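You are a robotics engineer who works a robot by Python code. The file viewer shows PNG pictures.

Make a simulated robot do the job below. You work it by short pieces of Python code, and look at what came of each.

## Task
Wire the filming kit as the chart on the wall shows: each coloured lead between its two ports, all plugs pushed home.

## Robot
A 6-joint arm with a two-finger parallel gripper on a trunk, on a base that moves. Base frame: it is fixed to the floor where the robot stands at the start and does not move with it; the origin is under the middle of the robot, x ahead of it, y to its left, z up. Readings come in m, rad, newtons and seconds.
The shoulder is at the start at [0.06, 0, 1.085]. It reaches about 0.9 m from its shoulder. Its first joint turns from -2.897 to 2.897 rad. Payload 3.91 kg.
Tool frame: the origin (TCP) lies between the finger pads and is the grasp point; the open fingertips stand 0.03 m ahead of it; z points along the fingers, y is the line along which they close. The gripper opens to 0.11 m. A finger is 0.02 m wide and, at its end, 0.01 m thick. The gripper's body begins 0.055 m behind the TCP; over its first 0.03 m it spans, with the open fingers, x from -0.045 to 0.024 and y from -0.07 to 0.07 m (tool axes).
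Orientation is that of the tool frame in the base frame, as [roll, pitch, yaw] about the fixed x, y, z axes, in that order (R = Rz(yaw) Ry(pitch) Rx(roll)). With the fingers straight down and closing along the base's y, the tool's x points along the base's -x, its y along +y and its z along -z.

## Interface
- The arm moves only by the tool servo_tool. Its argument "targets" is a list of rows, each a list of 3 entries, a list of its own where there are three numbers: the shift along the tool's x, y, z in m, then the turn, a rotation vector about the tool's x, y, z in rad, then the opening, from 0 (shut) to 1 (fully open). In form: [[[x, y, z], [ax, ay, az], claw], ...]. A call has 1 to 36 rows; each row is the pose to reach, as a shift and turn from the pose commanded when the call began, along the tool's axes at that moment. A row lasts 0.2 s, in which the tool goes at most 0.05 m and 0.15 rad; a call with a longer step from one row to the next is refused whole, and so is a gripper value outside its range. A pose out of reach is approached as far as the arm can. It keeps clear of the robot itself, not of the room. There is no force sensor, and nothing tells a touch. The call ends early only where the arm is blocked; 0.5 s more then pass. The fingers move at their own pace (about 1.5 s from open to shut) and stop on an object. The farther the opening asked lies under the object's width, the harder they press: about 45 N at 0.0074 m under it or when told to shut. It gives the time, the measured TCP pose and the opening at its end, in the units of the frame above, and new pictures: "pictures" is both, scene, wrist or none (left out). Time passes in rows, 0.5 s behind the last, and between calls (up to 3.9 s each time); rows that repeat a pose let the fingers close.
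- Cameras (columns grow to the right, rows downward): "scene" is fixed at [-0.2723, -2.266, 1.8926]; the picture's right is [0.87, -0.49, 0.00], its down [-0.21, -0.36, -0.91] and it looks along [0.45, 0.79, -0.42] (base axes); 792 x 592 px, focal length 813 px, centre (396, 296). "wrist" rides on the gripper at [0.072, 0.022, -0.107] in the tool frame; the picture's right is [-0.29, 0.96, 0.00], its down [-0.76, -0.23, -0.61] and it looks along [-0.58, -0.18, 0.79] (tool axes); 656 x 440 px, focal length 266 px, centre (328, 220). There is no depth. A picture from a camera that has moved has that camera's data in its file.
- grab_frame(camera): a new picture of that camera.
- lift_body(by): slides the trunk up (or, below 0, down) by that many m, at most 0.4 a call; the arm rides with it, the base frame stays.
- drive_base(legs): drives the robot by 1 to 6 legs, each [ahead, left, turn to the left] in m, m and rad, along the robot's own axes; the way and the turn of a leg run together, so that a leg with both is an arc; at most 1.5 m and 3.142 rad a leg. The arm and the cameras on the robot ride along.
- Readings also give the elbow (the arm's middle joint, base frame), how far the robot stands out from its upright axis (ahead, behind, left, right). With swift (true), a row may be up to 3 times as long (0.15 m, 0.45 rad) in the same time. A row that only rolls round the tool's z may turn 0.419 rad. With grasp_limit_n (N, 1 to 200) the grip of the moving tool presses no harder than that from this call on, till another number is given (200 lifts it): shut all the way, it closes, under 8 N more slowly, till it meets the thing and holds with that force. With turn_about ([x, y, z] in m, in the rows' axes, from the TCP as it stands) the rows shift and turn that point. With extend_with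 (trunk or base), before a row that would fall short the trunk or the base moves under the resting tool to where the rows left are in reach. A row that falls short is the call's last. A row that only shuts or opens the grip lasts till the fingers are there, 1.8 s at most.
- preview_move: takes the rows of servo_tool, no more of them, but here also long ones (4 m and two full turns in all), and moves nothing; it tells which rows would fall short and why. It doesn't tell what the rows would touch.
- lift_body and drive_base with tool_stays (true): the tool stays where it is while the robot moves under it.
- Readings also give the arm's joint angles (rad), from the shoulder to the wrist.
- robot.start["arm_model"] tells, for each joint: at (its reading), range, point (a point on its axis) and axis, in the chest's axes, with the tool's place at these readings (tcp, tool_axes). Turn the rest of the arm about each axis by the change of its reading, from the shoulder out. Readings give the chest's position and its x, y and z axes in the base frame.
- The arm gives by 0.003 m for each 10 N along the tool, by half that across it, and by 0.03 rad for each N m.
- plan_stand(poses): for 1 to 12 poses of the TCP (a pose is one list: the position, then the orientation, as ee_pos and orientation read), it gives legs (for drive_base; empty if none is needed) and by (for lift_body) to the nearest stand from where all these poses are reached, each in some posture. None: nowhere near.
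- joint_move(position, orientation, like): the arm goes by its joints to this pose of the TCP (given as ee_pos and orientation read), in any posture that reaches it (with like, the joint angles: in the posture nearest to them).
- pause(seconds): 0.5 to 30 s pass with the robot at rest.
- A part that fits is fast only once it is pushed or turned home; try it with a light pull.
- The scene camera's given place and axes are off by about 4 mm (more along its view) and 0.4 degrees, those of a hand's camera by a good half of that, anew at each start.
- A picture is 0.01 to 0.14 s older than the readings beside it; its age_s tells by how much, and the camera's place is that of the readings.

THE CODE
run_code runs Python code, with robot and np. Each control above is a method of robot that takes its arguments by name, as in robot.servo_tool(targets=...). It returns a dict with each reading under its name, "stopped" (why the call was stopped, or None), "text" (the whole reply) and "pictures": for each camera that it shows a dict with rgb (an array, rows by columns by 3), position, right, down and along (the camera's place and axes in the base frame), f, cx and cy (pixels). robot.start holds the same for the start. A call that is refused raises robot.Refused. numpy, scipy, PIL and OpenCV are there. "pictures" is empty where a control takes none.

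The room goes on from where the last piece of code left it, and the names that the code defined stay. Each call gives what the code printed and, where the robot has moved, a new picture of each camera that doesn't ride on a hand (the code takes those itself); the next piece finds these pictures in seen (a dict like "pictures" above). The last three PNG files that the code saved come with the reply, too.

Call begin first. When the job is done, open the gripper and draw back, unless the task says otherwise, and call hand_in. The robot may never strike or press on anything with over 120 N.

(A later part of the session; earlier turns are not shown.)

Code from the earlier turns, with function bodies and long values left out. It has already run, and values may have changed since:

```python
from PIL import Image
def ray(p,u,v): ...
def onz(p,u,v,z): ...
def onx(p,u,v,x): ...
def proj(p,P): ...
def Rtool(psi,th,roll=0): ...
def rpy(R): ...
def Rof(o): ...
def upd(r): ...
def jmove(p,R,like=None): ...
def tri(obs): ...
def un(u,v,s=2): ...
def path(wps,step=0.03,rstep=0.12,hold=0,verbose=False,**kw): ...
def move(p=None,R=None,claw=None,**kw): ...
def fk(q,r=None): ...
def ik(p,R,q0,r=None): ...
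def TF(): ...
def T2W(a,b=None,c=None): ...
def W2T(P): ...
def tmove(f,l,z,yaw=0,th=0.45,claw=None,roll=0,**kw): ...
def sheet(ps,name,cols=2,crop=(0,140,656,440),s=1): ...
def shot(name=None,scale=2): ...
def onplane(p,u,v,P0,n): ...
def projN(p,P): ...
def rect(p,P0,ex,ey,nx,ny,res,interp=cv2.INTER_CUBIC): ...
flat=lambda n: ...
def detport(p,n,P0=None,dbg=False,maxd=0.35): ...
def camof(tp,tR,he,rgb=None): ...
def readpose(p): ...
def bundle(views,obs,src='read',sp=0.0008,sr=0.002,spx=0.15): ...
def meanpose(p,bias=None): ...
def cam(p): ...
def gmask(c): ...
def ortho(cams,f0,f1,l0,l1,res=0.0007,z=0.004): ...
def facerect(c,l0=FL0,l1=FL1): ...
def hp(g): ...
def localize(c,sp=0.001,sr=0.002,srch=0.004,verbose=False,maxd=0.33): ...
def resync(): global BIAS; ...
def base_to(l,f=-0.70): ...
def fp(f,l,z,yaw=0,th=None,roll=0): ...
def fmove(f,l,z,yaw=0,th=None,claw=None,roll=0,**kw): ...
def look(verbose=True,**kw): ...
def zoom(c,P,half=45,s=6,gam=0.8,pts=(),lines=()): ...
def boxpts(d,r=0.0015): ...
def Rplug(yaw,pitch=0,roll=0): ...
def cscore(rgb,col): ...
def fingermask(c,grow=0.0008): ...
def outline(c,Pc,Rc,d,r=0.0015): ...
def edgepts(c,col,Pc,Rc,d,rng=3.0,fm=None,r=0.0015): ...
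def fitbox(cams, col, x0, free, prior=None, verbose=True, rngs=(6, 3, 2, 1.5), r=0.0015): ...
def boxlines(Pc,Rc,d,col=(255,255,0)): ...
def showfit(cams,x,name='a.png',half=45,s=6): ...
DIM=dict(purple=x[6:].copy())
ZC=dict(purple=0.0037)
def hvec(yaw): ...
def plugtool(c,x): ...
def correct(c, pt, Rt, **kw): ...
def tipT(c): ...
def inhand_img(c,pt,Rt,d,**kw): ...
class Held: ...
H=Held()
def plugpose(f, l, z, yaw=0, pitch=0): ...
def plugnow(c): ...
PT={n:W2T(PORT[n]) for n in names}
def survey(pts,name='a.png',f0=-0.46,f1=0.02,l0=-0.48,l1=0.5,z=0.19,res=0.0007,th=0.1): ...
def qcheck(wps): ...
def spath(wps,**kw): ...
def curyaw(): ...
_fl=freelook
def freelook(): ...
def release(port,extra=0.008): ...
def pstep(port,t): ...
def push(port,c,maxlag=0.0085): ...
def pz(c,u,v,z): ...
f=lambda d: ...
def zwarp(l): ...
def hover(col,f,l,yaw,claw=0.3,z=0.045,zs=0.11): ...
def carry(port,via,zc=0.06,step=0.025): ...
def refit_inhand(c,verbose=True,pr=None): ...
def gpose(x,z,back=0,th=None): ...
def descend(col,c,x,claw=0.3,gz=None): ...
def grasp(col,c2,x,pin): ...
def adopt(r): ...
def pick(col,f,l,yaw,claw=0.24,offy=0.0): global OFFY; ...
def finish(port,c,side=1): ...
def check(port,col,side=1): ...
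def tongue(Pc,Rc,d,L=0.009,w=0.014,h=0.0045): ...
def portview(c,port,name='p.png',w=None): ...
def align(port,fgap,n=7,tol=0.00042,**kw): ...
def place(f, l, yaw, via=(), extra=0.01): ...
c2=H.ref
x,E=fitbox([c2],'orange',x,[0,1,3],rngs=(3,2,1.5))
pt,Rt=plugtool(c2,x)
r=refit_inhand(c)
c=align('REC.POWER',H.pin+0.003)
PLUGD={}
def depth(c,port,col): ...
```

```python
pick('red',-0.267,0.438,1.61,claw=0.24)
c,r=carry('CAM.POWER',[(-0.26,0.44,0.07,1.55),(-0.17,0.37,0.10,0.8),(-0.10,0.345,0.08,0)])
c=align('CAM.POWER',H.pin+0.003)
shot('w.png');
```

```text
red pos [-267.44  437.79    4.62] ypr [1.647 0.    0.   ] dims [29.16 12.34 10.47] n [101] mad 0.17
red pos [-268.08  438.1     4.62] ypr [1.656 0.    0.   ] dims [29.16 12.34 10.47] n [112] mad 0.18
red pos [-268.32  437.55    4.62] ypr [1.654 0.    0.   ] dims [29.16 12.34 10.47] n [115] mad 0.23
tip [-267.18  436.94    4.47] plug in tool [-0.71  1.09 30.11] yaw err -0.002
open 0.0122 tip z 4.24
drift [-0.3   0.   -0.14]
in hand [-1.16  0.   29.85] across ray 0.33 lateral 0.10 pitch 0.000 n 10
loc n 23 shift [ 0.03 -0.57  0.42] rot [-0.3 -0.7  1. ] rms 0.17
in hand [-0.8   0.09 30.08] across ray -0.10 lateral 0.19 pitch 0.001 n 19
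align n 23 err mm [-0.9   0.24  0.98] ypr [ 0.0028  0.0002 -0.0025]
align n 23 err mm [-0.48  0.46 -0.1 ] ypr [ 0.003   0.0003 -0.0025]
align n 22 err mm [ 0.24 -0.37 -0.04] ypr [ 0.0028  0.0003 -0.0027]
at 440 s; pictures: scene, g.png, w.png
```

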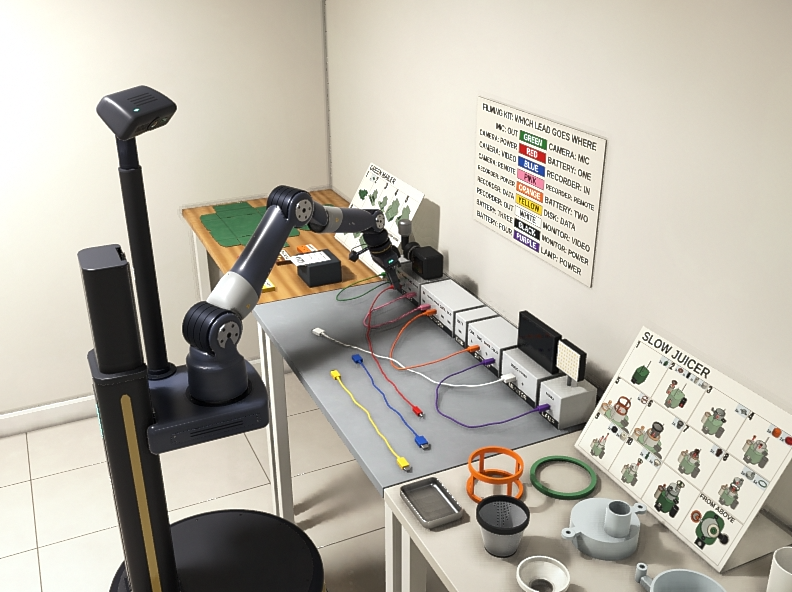

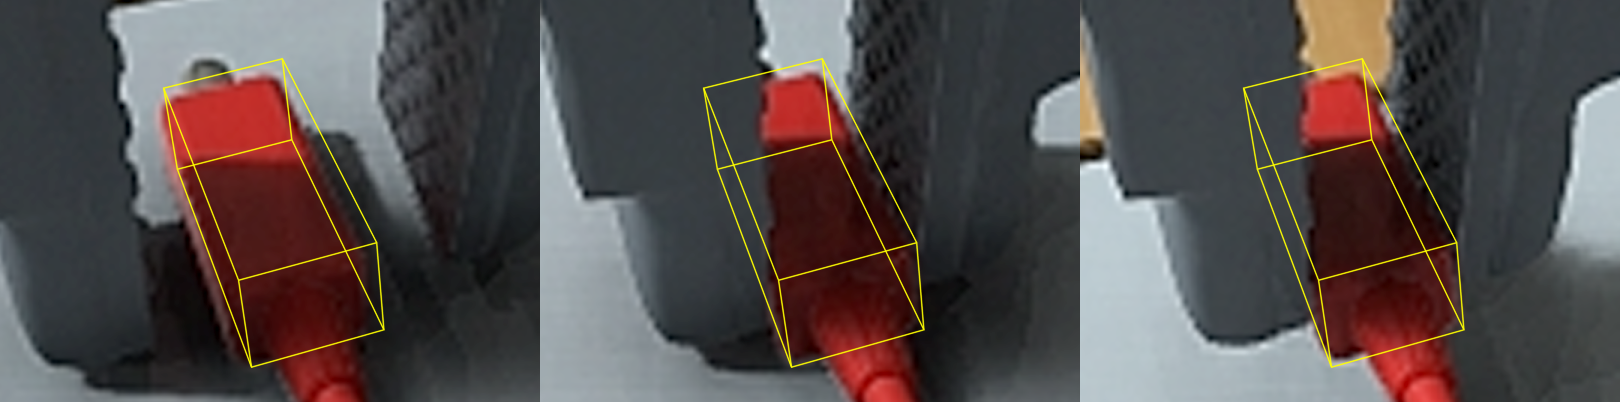

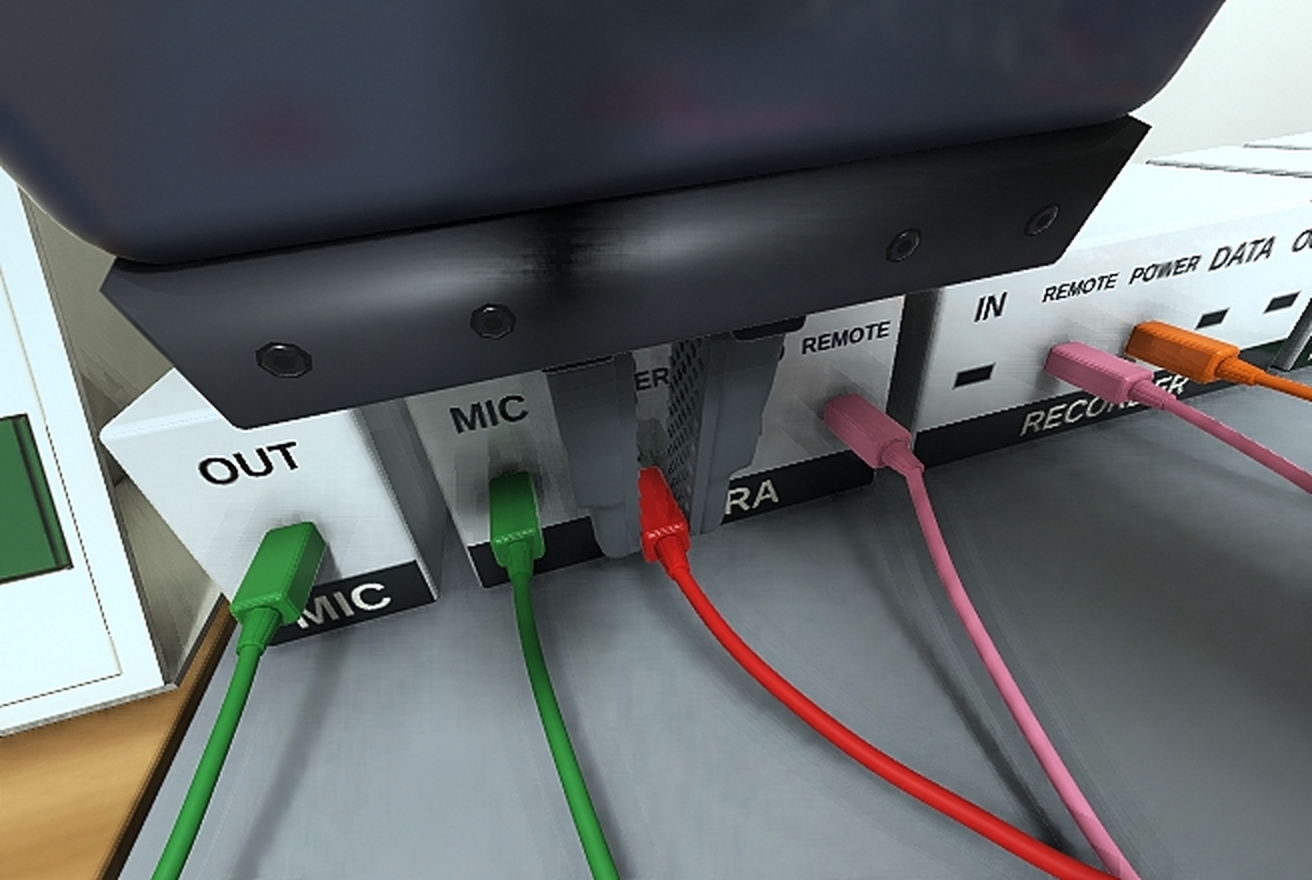

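```python
c=align('CAM.POWER',H.pin+0.003,dz=0.0004)
if finish('CAM.POWER',c,side=-1): cs=survey([(-0.22,0.25),(-0.28,0.0),(-0.28,-0.2)])
```

```text
align n 22 err mm [ 0.24 -0.37 -0.44] ypr [ 0.0029  0.0003 -0.0027]
align n 23 err mm [ 0.21  0.16 -0.25] ypr [ 0.003   0.0005 -0.0027]
 cmd -9.0 front -9.91  l 0.17 z 0.06 [ 0.0027  0.0019 -0.003 ] 23
 cmd -6.5 front -8.34  l -0.21 z 1.33 [ 0.0019  0.0012 -0.0031] 22
 cmd -4.0 front -6.91  l -0.22 z 1.44 [ 0.0029  0.0042 -0.0028] 22
 cmd -1.5 front -5.88  l -0.18 z 1.46 [ 0.001   0.0067 -0.0045] 22
 cmd 1.0 front -2.93  l -0.23 z 1.48 [ 0.0031  0.0074 -0.0036] 21
 cmd 3.5 front -1.41  l -0.21 z 1.48 [ 0.0024  0.008  -0.0045] 21
 cmd 5.0 front -1.39  l -0.21 z 1.48 [ 0.0024  0.0098 -0.0049] 21
in hand [-0.84  0.06 30.06] across ray -0.06 lateral 0.16 pitch -0.001 n 19
seated True
CAM.POWER red centre at -15.41 mm from the face n 72
at 456 s; pictures: scene, p.png, c.png, a.png
```

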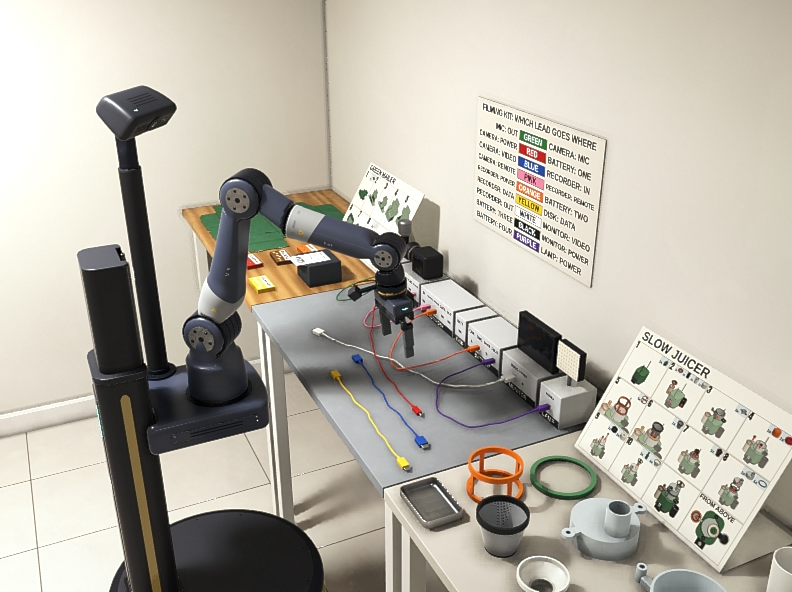

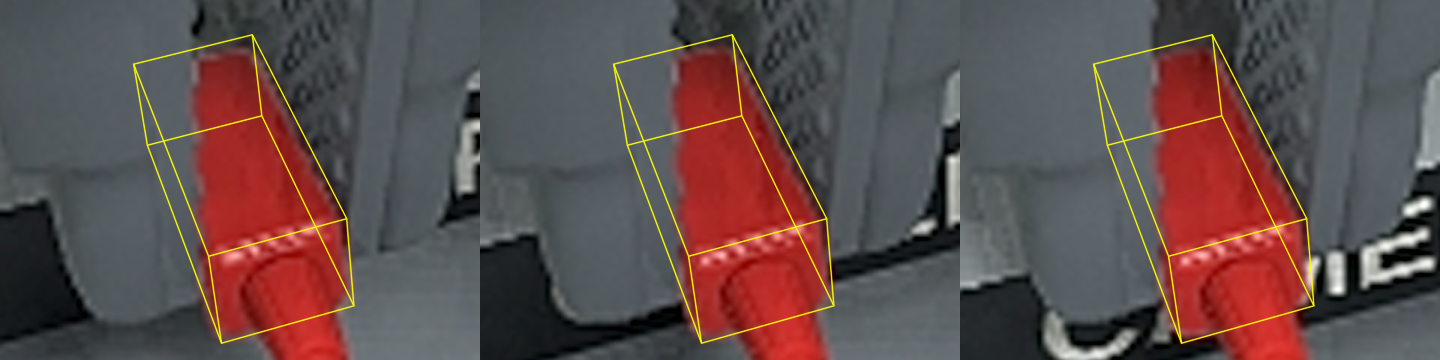

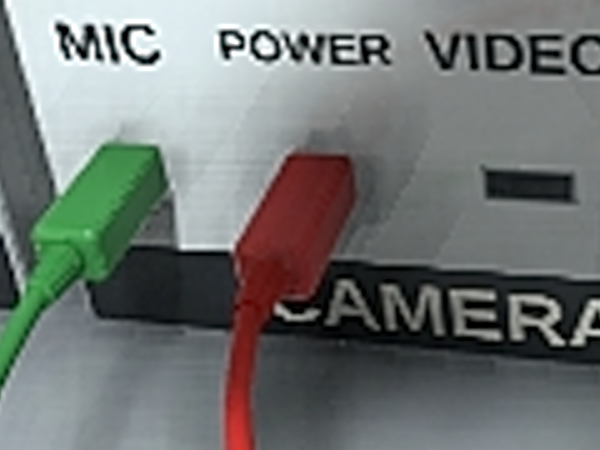

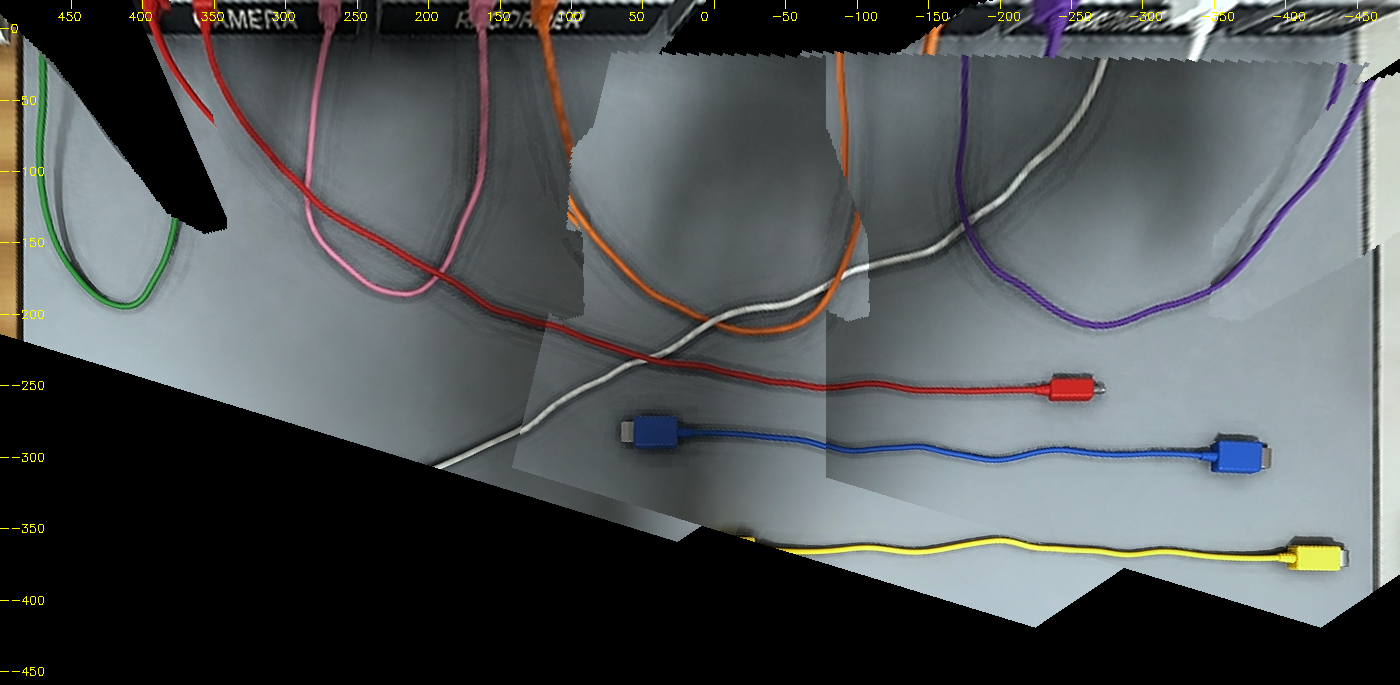

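```python
FAR=False
_zw=zwarp
def zwarp(l): return -0.0003 if FAR else _zw(l)
def freelook(): 
    c=_fl()
    if FAR: c['n']=0; return c
    return localize(c,sp=0.0008,maxd=0.4)
_pick=pick
def pick(col,f,l,yaw,**kw):
    global FAR
    FAR=f<-0.2
    try: return _pick(col,f,l,yaw,**kw)
    finally: FAR=False
pick('red',-0.253,-0.249,-1.53,claw=0.24)
c,r=carry('BAT.ONE',[(-0.245,-0.25,0.07,-1.45),(-0.18,-0.14,0.11,-0.8),(-0.10,-0.062,0.08,0)])
c=align('BAT.ONE',H.pin+0.003)
shot('w.png');
```

```text
red pos [-252.98 -250.54    3.4 ] ypr [-1.563  0.     0.   ] dims [29.16 12.34 10.47] n [99] mad 0.24
red pos [-253.14 -249.53    3.4 ] ypr [-1.551  0.     0.   ] dims [29.16 12.34 10.47] n [113] mad 0.29
red pos [-253.79 -250.95    3.4 ] ypr [-1.547  0.     0.   ] dims [29.16 12.34 10.47] n [113] mad 0.38
tip [-252.52 -248.84    3.07] plug in tool [-2.07 -1.3  30.4 ] yaw err 0.007
open 0.0118 tip z 3.19
drift [-0.14  0.    0.17]
in hand [-1.87 -0.09 30.69] across ray -0.34 lateral 0.01 pitch -0.003 n 14
loc n 28 shift [ 0.3  -0.2   0.09] rot [ 1.1 -0.5  0.8] rms 0.12
in hand [-1.88 -0.12 30.69] across ray -0.34 lateral -0.02 pitch -0.004 n 15
align n 28 err mm [-2.09  0.57 -0.25] ypr [-0.0004 -0.003   0.0026]
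align n 28 err mm [-0.26 -0.46  0.14] ypr [-0.0005 -0.003   0.0026]
align n 28 err mm [-0.25 -0.03 -0.42] ypr [-0.0004 -0.0031  0.0026]
at 473 s; pictures: scene, g.png, w.png
```

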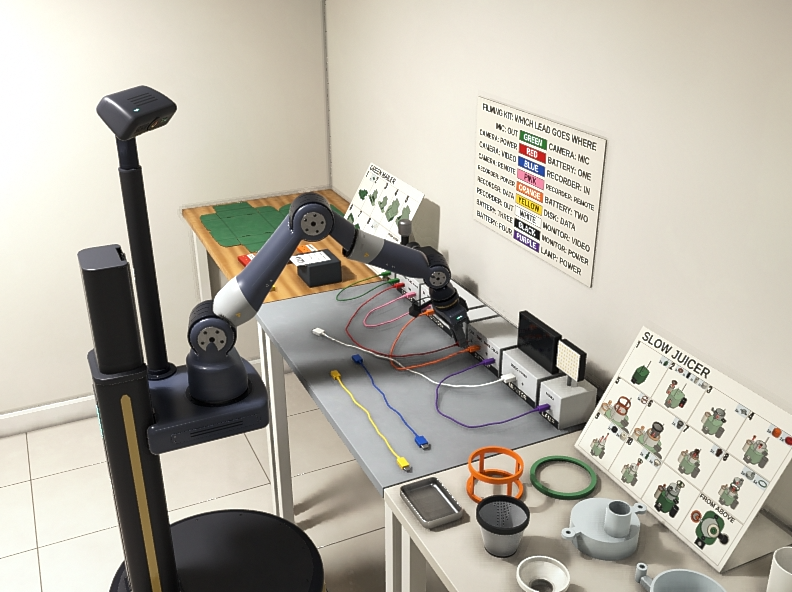

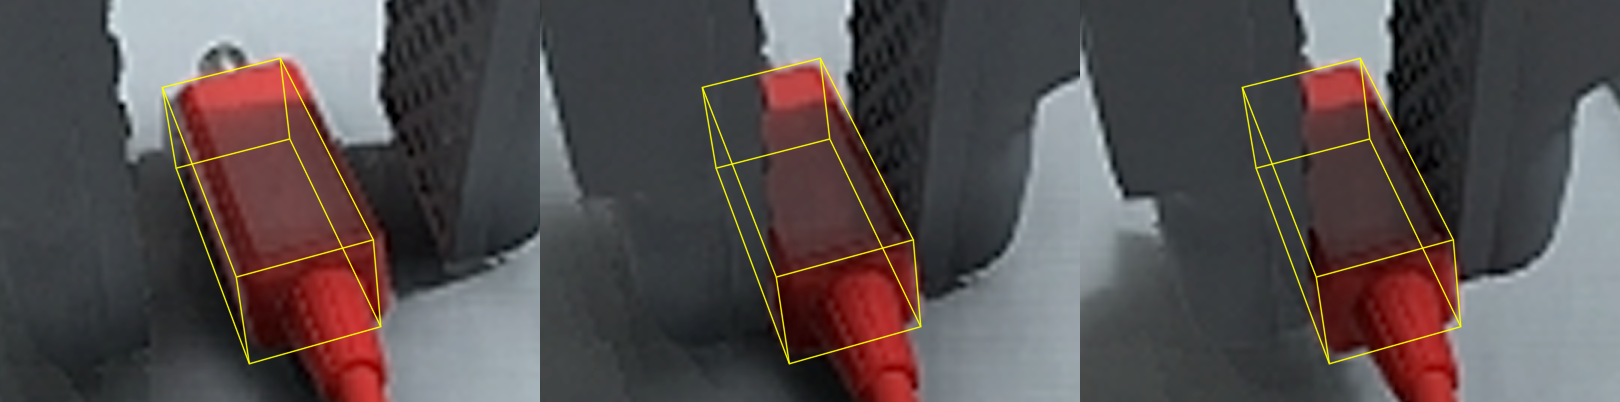

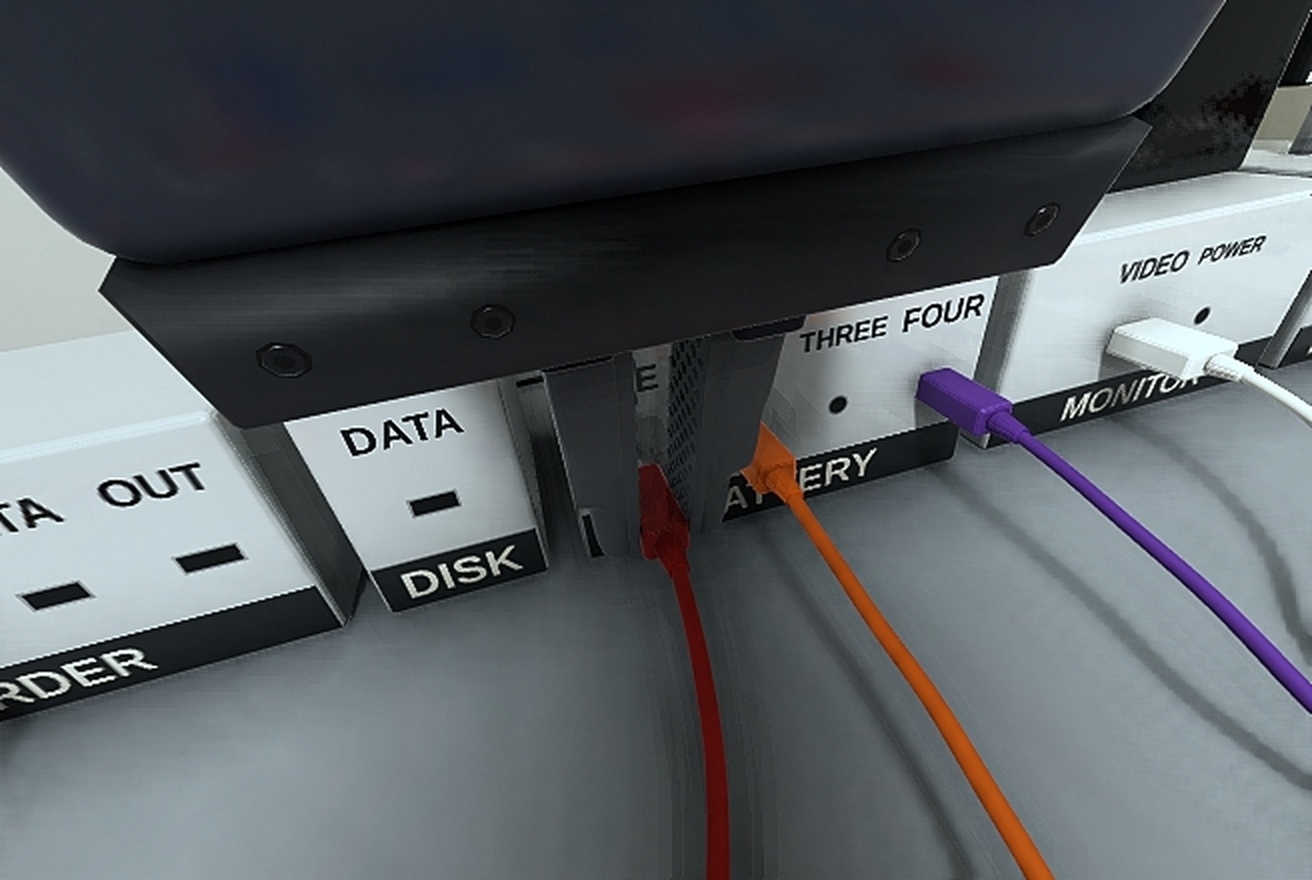

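```python
if finish('BAT.ONE',c,side=1): cs=survey([(-0.2,0.0),(-0.2,0.25),(-0.34,0.22)])
```

```text
cmd -9.0 front -9.47  l -0.05 z -0.12 [ 0.0003 -0.0025  0.0032] 27
 cmd -6.5 front -7.30  l -0.06 z -0.22 [-0.0005 -0.0022  0.003 ] 26
 cmd -4.0 front -6.04  l -0.05 z -0.16 [-0.0009  0.0002  0.0033] 26
 cmd -1.5 front -5.16  l -0.06 z -0.12 [-0.0004  0.0035  0.0042] 26
 cmd 1.0 front -2.38  l -0.07 z -0.10 [-0.0015  0.0045  0.0038] 27
 cmd 3.5 front -0.23  l -0.08 z -0.10 [-0.0014  0.0047  0.0038] 26
 cmd 5.0 front -0.22  l -0.09 z -0.09 [-0.0006  0.008   0.0041] 25
in hand [-1.83 -0.12 30.72] across ray -0.39 lateral -0.02 pitch -0.004 n 15
seated True
BAT.ONE red centre at -15.21 mm from the face n 75
at 488 s; pictures: scene, p.png, c.png, a.png
```

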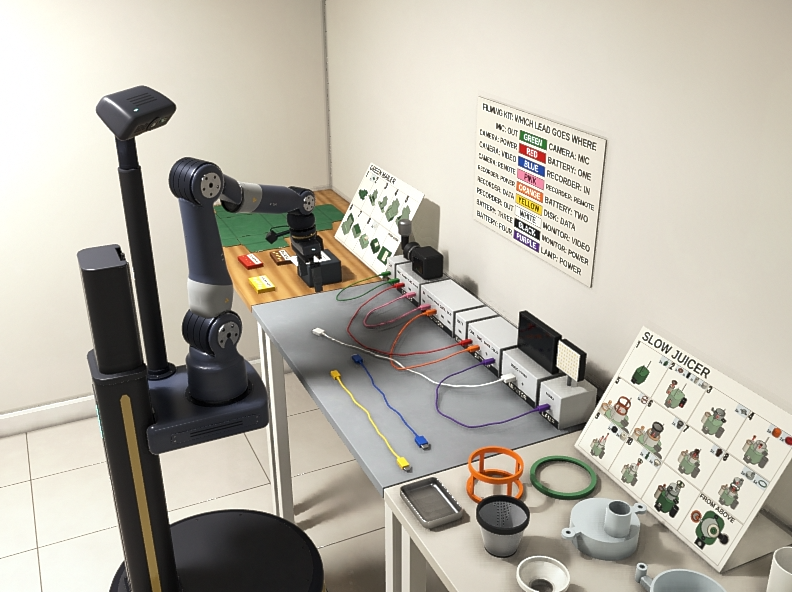

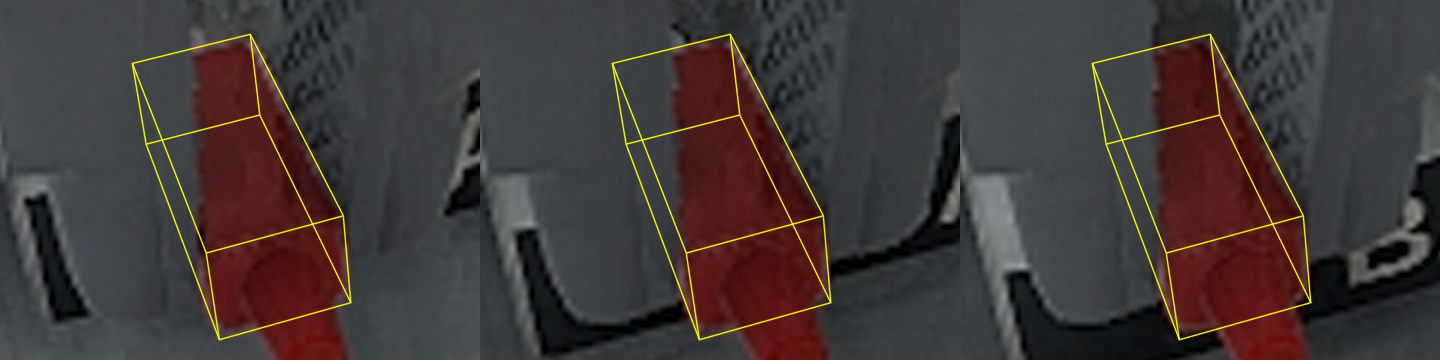

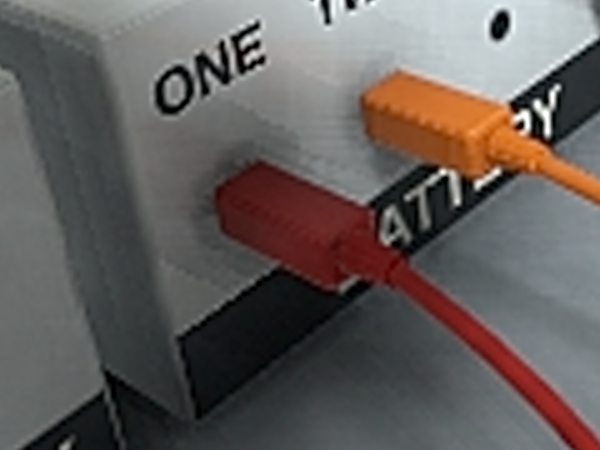

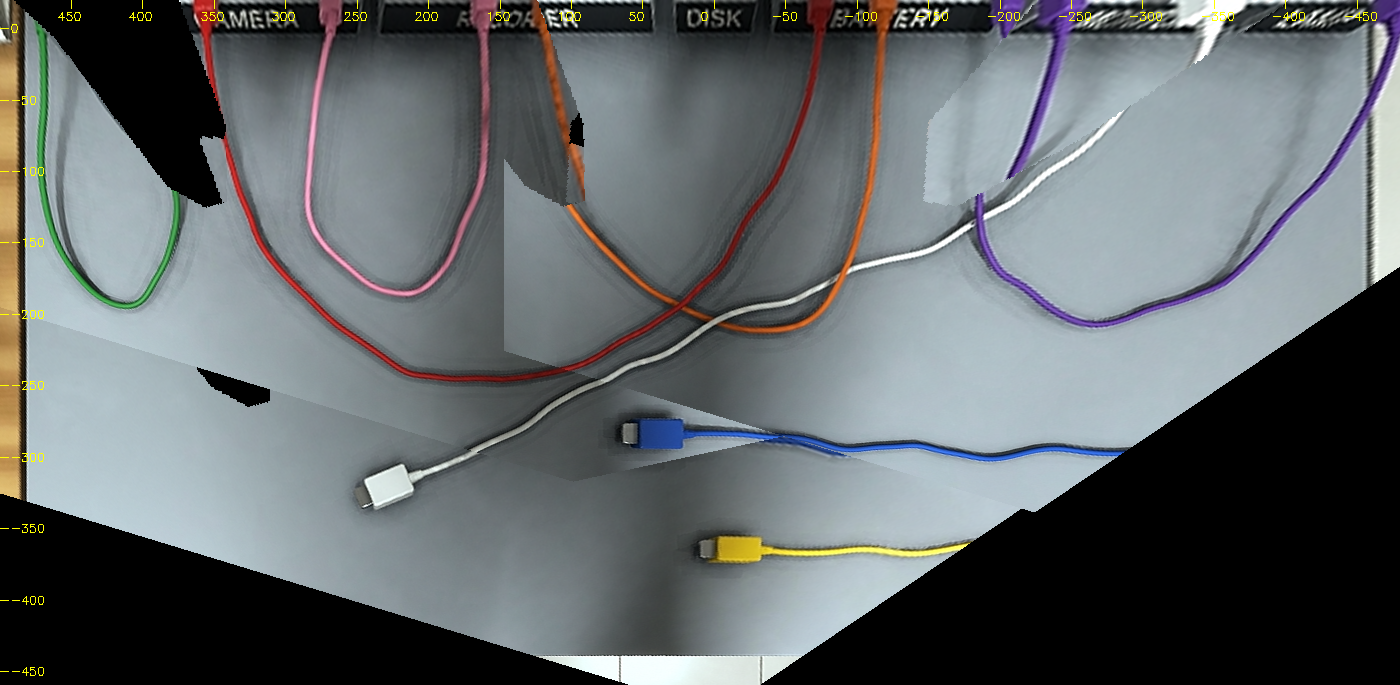

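```python
pick('white',-0.320,0.227,1.92,claw=0.32)
c,r=carry('REC.OUT',[(-0.30,0.21,0.07,1.8),(-0.20,0.11,0.11,0.9),(-0.11,0.062,0.09,0)])
c=align('REC.OUT',H.pin+0.003)
portview(c,'REC.OUT'); shot('w.png');
```

```text
white pos [-321.33  228.18    3.3 ] ypr [1.958 0.    0.   ] dims [29.49 20.85 10.09] n [99] mad 0.12
white pos [-320.61  227.77    3.3 ] ypr [1.961 0.    0.   ] dims [29.49 20.85 10.09] n [116] mad 0.14
white pos [-320.89  227.49    3.3 ] ypr [1.956 0.    0.   ] dims [29.49 20.85 10.09] n [119] mad 0.12
tip [-321.    227.65    2.26] plug in tool [-0.18 -0.04 28.96] yaw err -0.007
open 0.0198 tip z 3.09
drift [-0.1   0.    0.92]
in hand [-0.26  0.04 29.5 ] across ray 0.02 lateral 0.14 pitch -0.001 n 29
loc n 28 shift [-0.14 -0.55 -0.12] rot [-0.1 -1.6  1. ] rms 0.14
in hand [-0.18 -0.03 29.55] across ray -0.07 lateral 0.07 pitch -0.004 n 34
align n 28 err mm [-1.81  0.54 -0.75] ypr [ 0.0048 -0.0036 -0.0032]
align n 28 err mm [ 0.14 -0.79  0.18] ypr [ 0.0047 -0.0036 -0.0032]
align n 28 err mm [-0.28  0.41 -0.44] ypr [ 0.0048 -0.0035 -0.0033]
align n 28 err mm [-0.07 -0.02  0.13] ypr [ 0.0048 -0.0034 -0.0032]
at 508 s; pictures: scene, g.png, p.png, w.png
```

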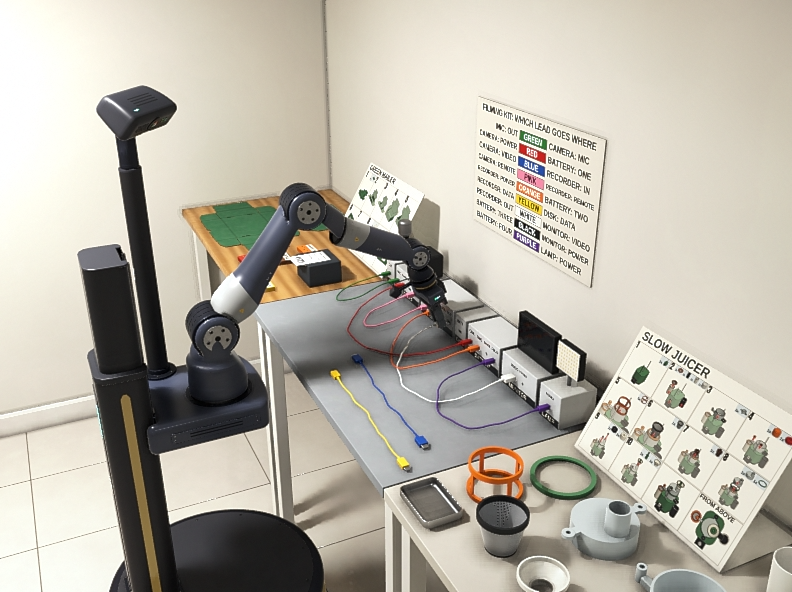

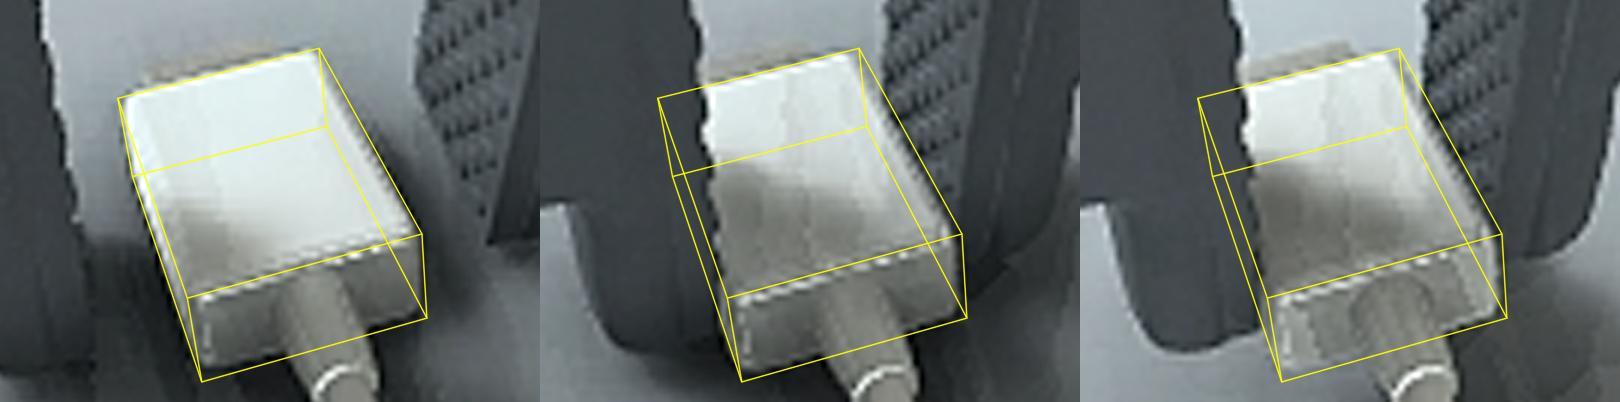

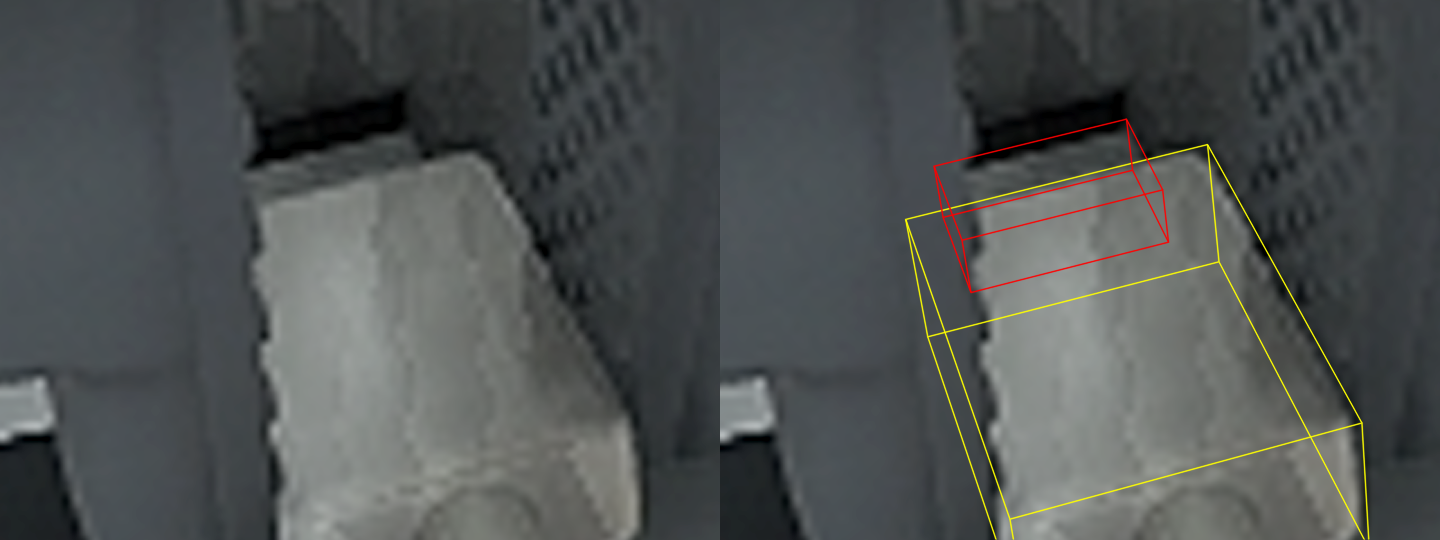

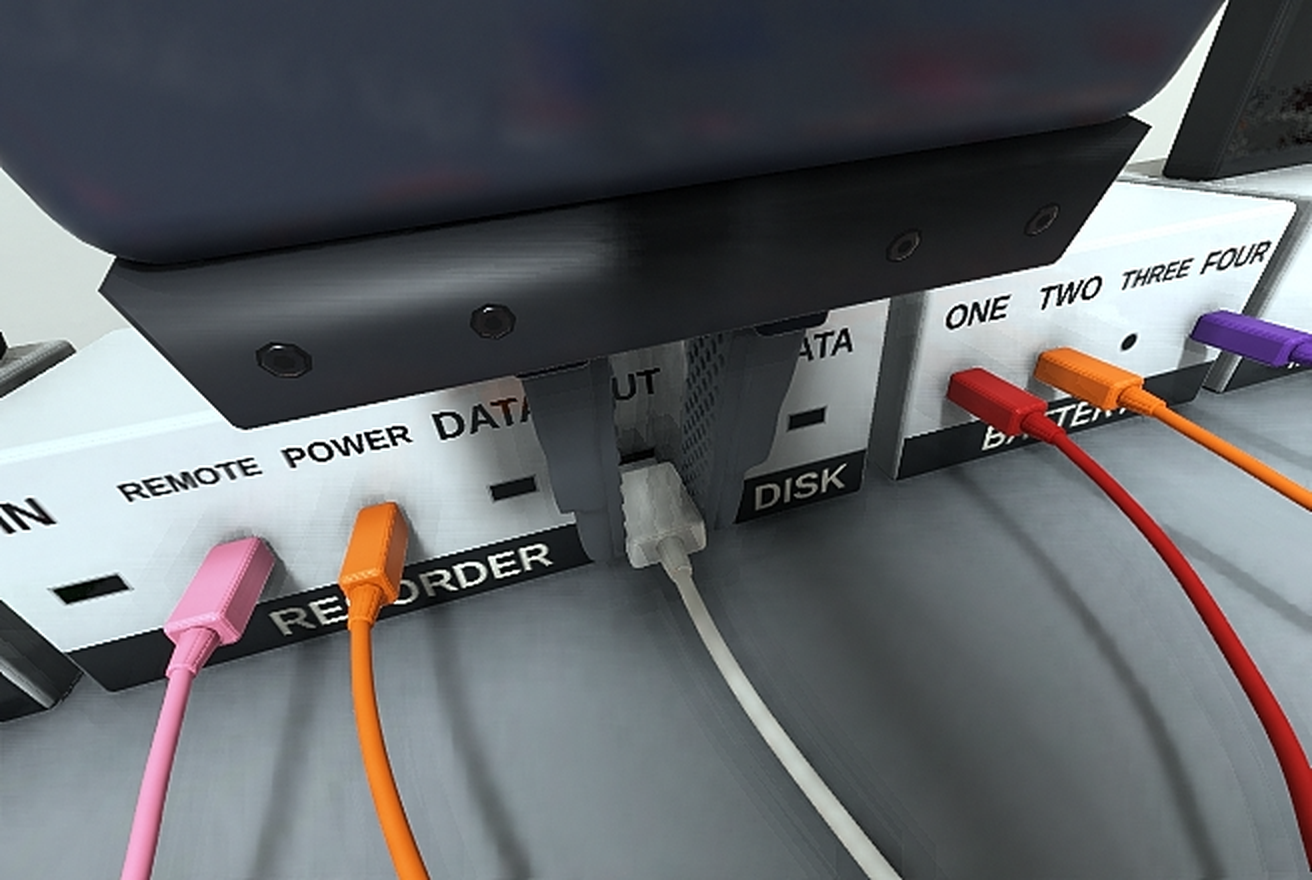

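```python
if finish('REC.OUT',c,side=-1): cs=survey([(-0.2,0.25),(-0.2,0.0),(-0.32,0.05),(-0.3,-0.25)])
```

```text
cmd -8.0 front -8.71  l -0.13 z 0.45 [ 0.0045 -0.0013 -0.0033] 27
 cmd -5.5 front -7.38  l -0.17 z 0.52 [-0.0009  0.0027  0.0032] 27
 cmd -3.0 front -5.93  l -0.12 z 0.56 [-0.0031  0.0064  0.0049] 27
 cmd -0.5 front -4.91  l -0.17 z 0.55 [-0.0023  0.0083  0.004 ] 27
 cmd 3.5 front -0.82  l -0.21 z 0.55 [-0.0043  0.0105  0.0017] 27
 cmd 5.0 front -0.80  l -0.19 z 0.57 [-0.0042  0.0131  0.0017] 27
in hand [-1.400e-01  1.000e-02  2.958e+01] across ray -0.12 lateral 0.11 pitch -0.005 n 34
seated True
REC.OUT white centre at -15.09 mm from the face n 69
at 524 s; pictures: scene, p.png, c.png, a.png
```

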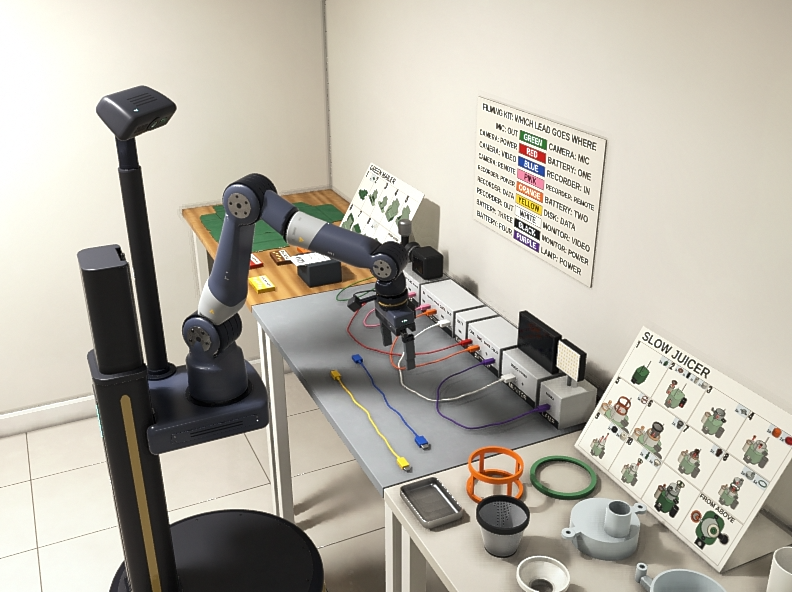

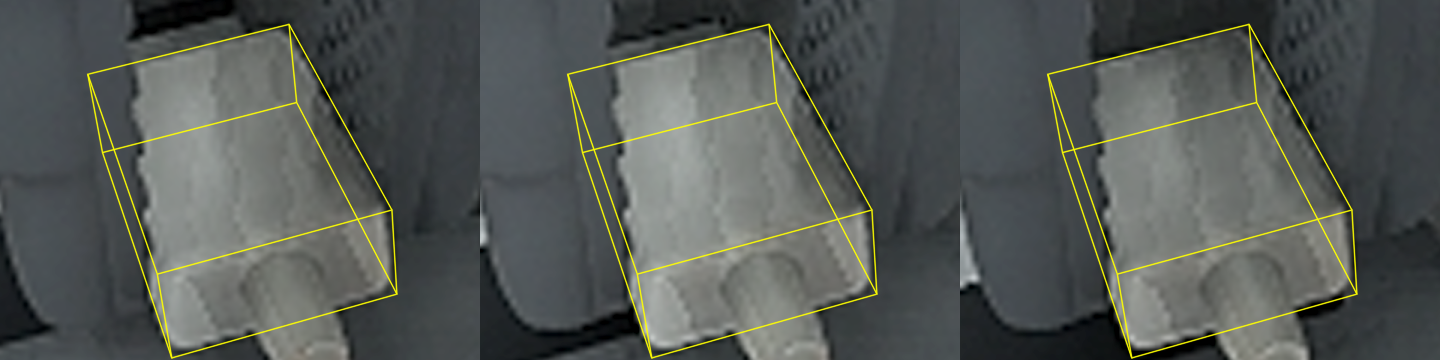

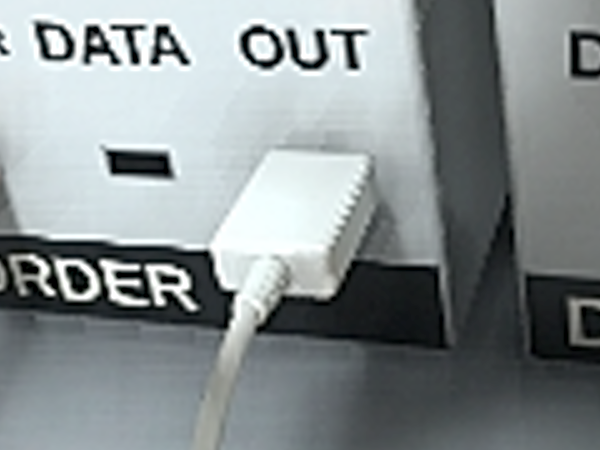

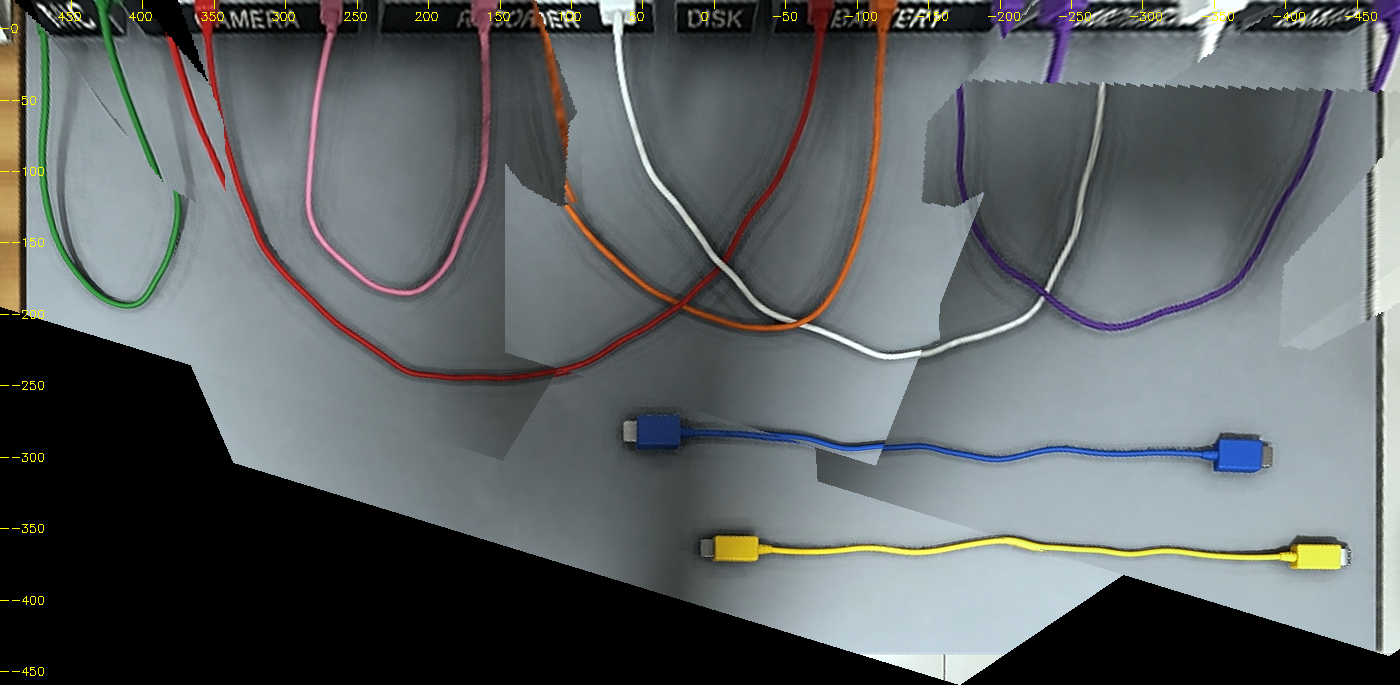

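```python
pick('blue',-0.283,0.039,1.55,claw=0.32)
c,r=carry('CAM.VIDEO',[(-0.295,0.10,0.035,1.62),(-0.335,0.44,0.04,1.65),(-0.29,0.43,0.08,1.35),(-0.19,0.36,0.10,0.7),(-0.10,0.307,0.08,0)])
c=align('CAM.VIDEO',H.pin+0.003,dz=0.0002)
portview(c,'CAM.VIDEO'); shot('w.png');
```

```text
blue pos [-282.96   40.33    3.3 ] ypr [1.561 0.    0.   ] dims [29.2 20.5 10.3] n [125] mad 0.26
blue pos [-282.65   40.26    3.3 ] ypr [1.567 0.    0.   ] dims [29.2 20.5 10.3] n [138] mad 0.29
blue pos [-283.52   40.21    3.3 ] ypr [1.571 0.    0.   ] dims [29.2 20.5 10.3] n [143] mad 0.26
tip [-282.59   39.87    2.78] plug in tool [-0.49  0.93 29.62] yaw err 0.008
open 0.0198 tip z 2.72
drift [-0.46  0.    0.11]
in hand [-4.600e-01  2.000e-02  2.989e+01] across ray -0.36 lateral 0.12 pitch -0.006 n 50
loc n 23 shift [ 0.16 -0.33  0.36] rot [-0.1  0.3  1.6] rms 0.15
in hand [-0.4  -0.12 29.93] across ray -0.44 lateral -0.02 pitch -0.004 n 51
align n 23 err mm [-1.93  0.23 -0.75] ypr [ 0.0009 -0.002  -0.0002]
align n 22 err mm [-0.05  0.26 -0.06] ypr [ 0.0009 -0.0025 -0.0001]
at 543 s; pictures: scene, g.png, p.png, w.png
```

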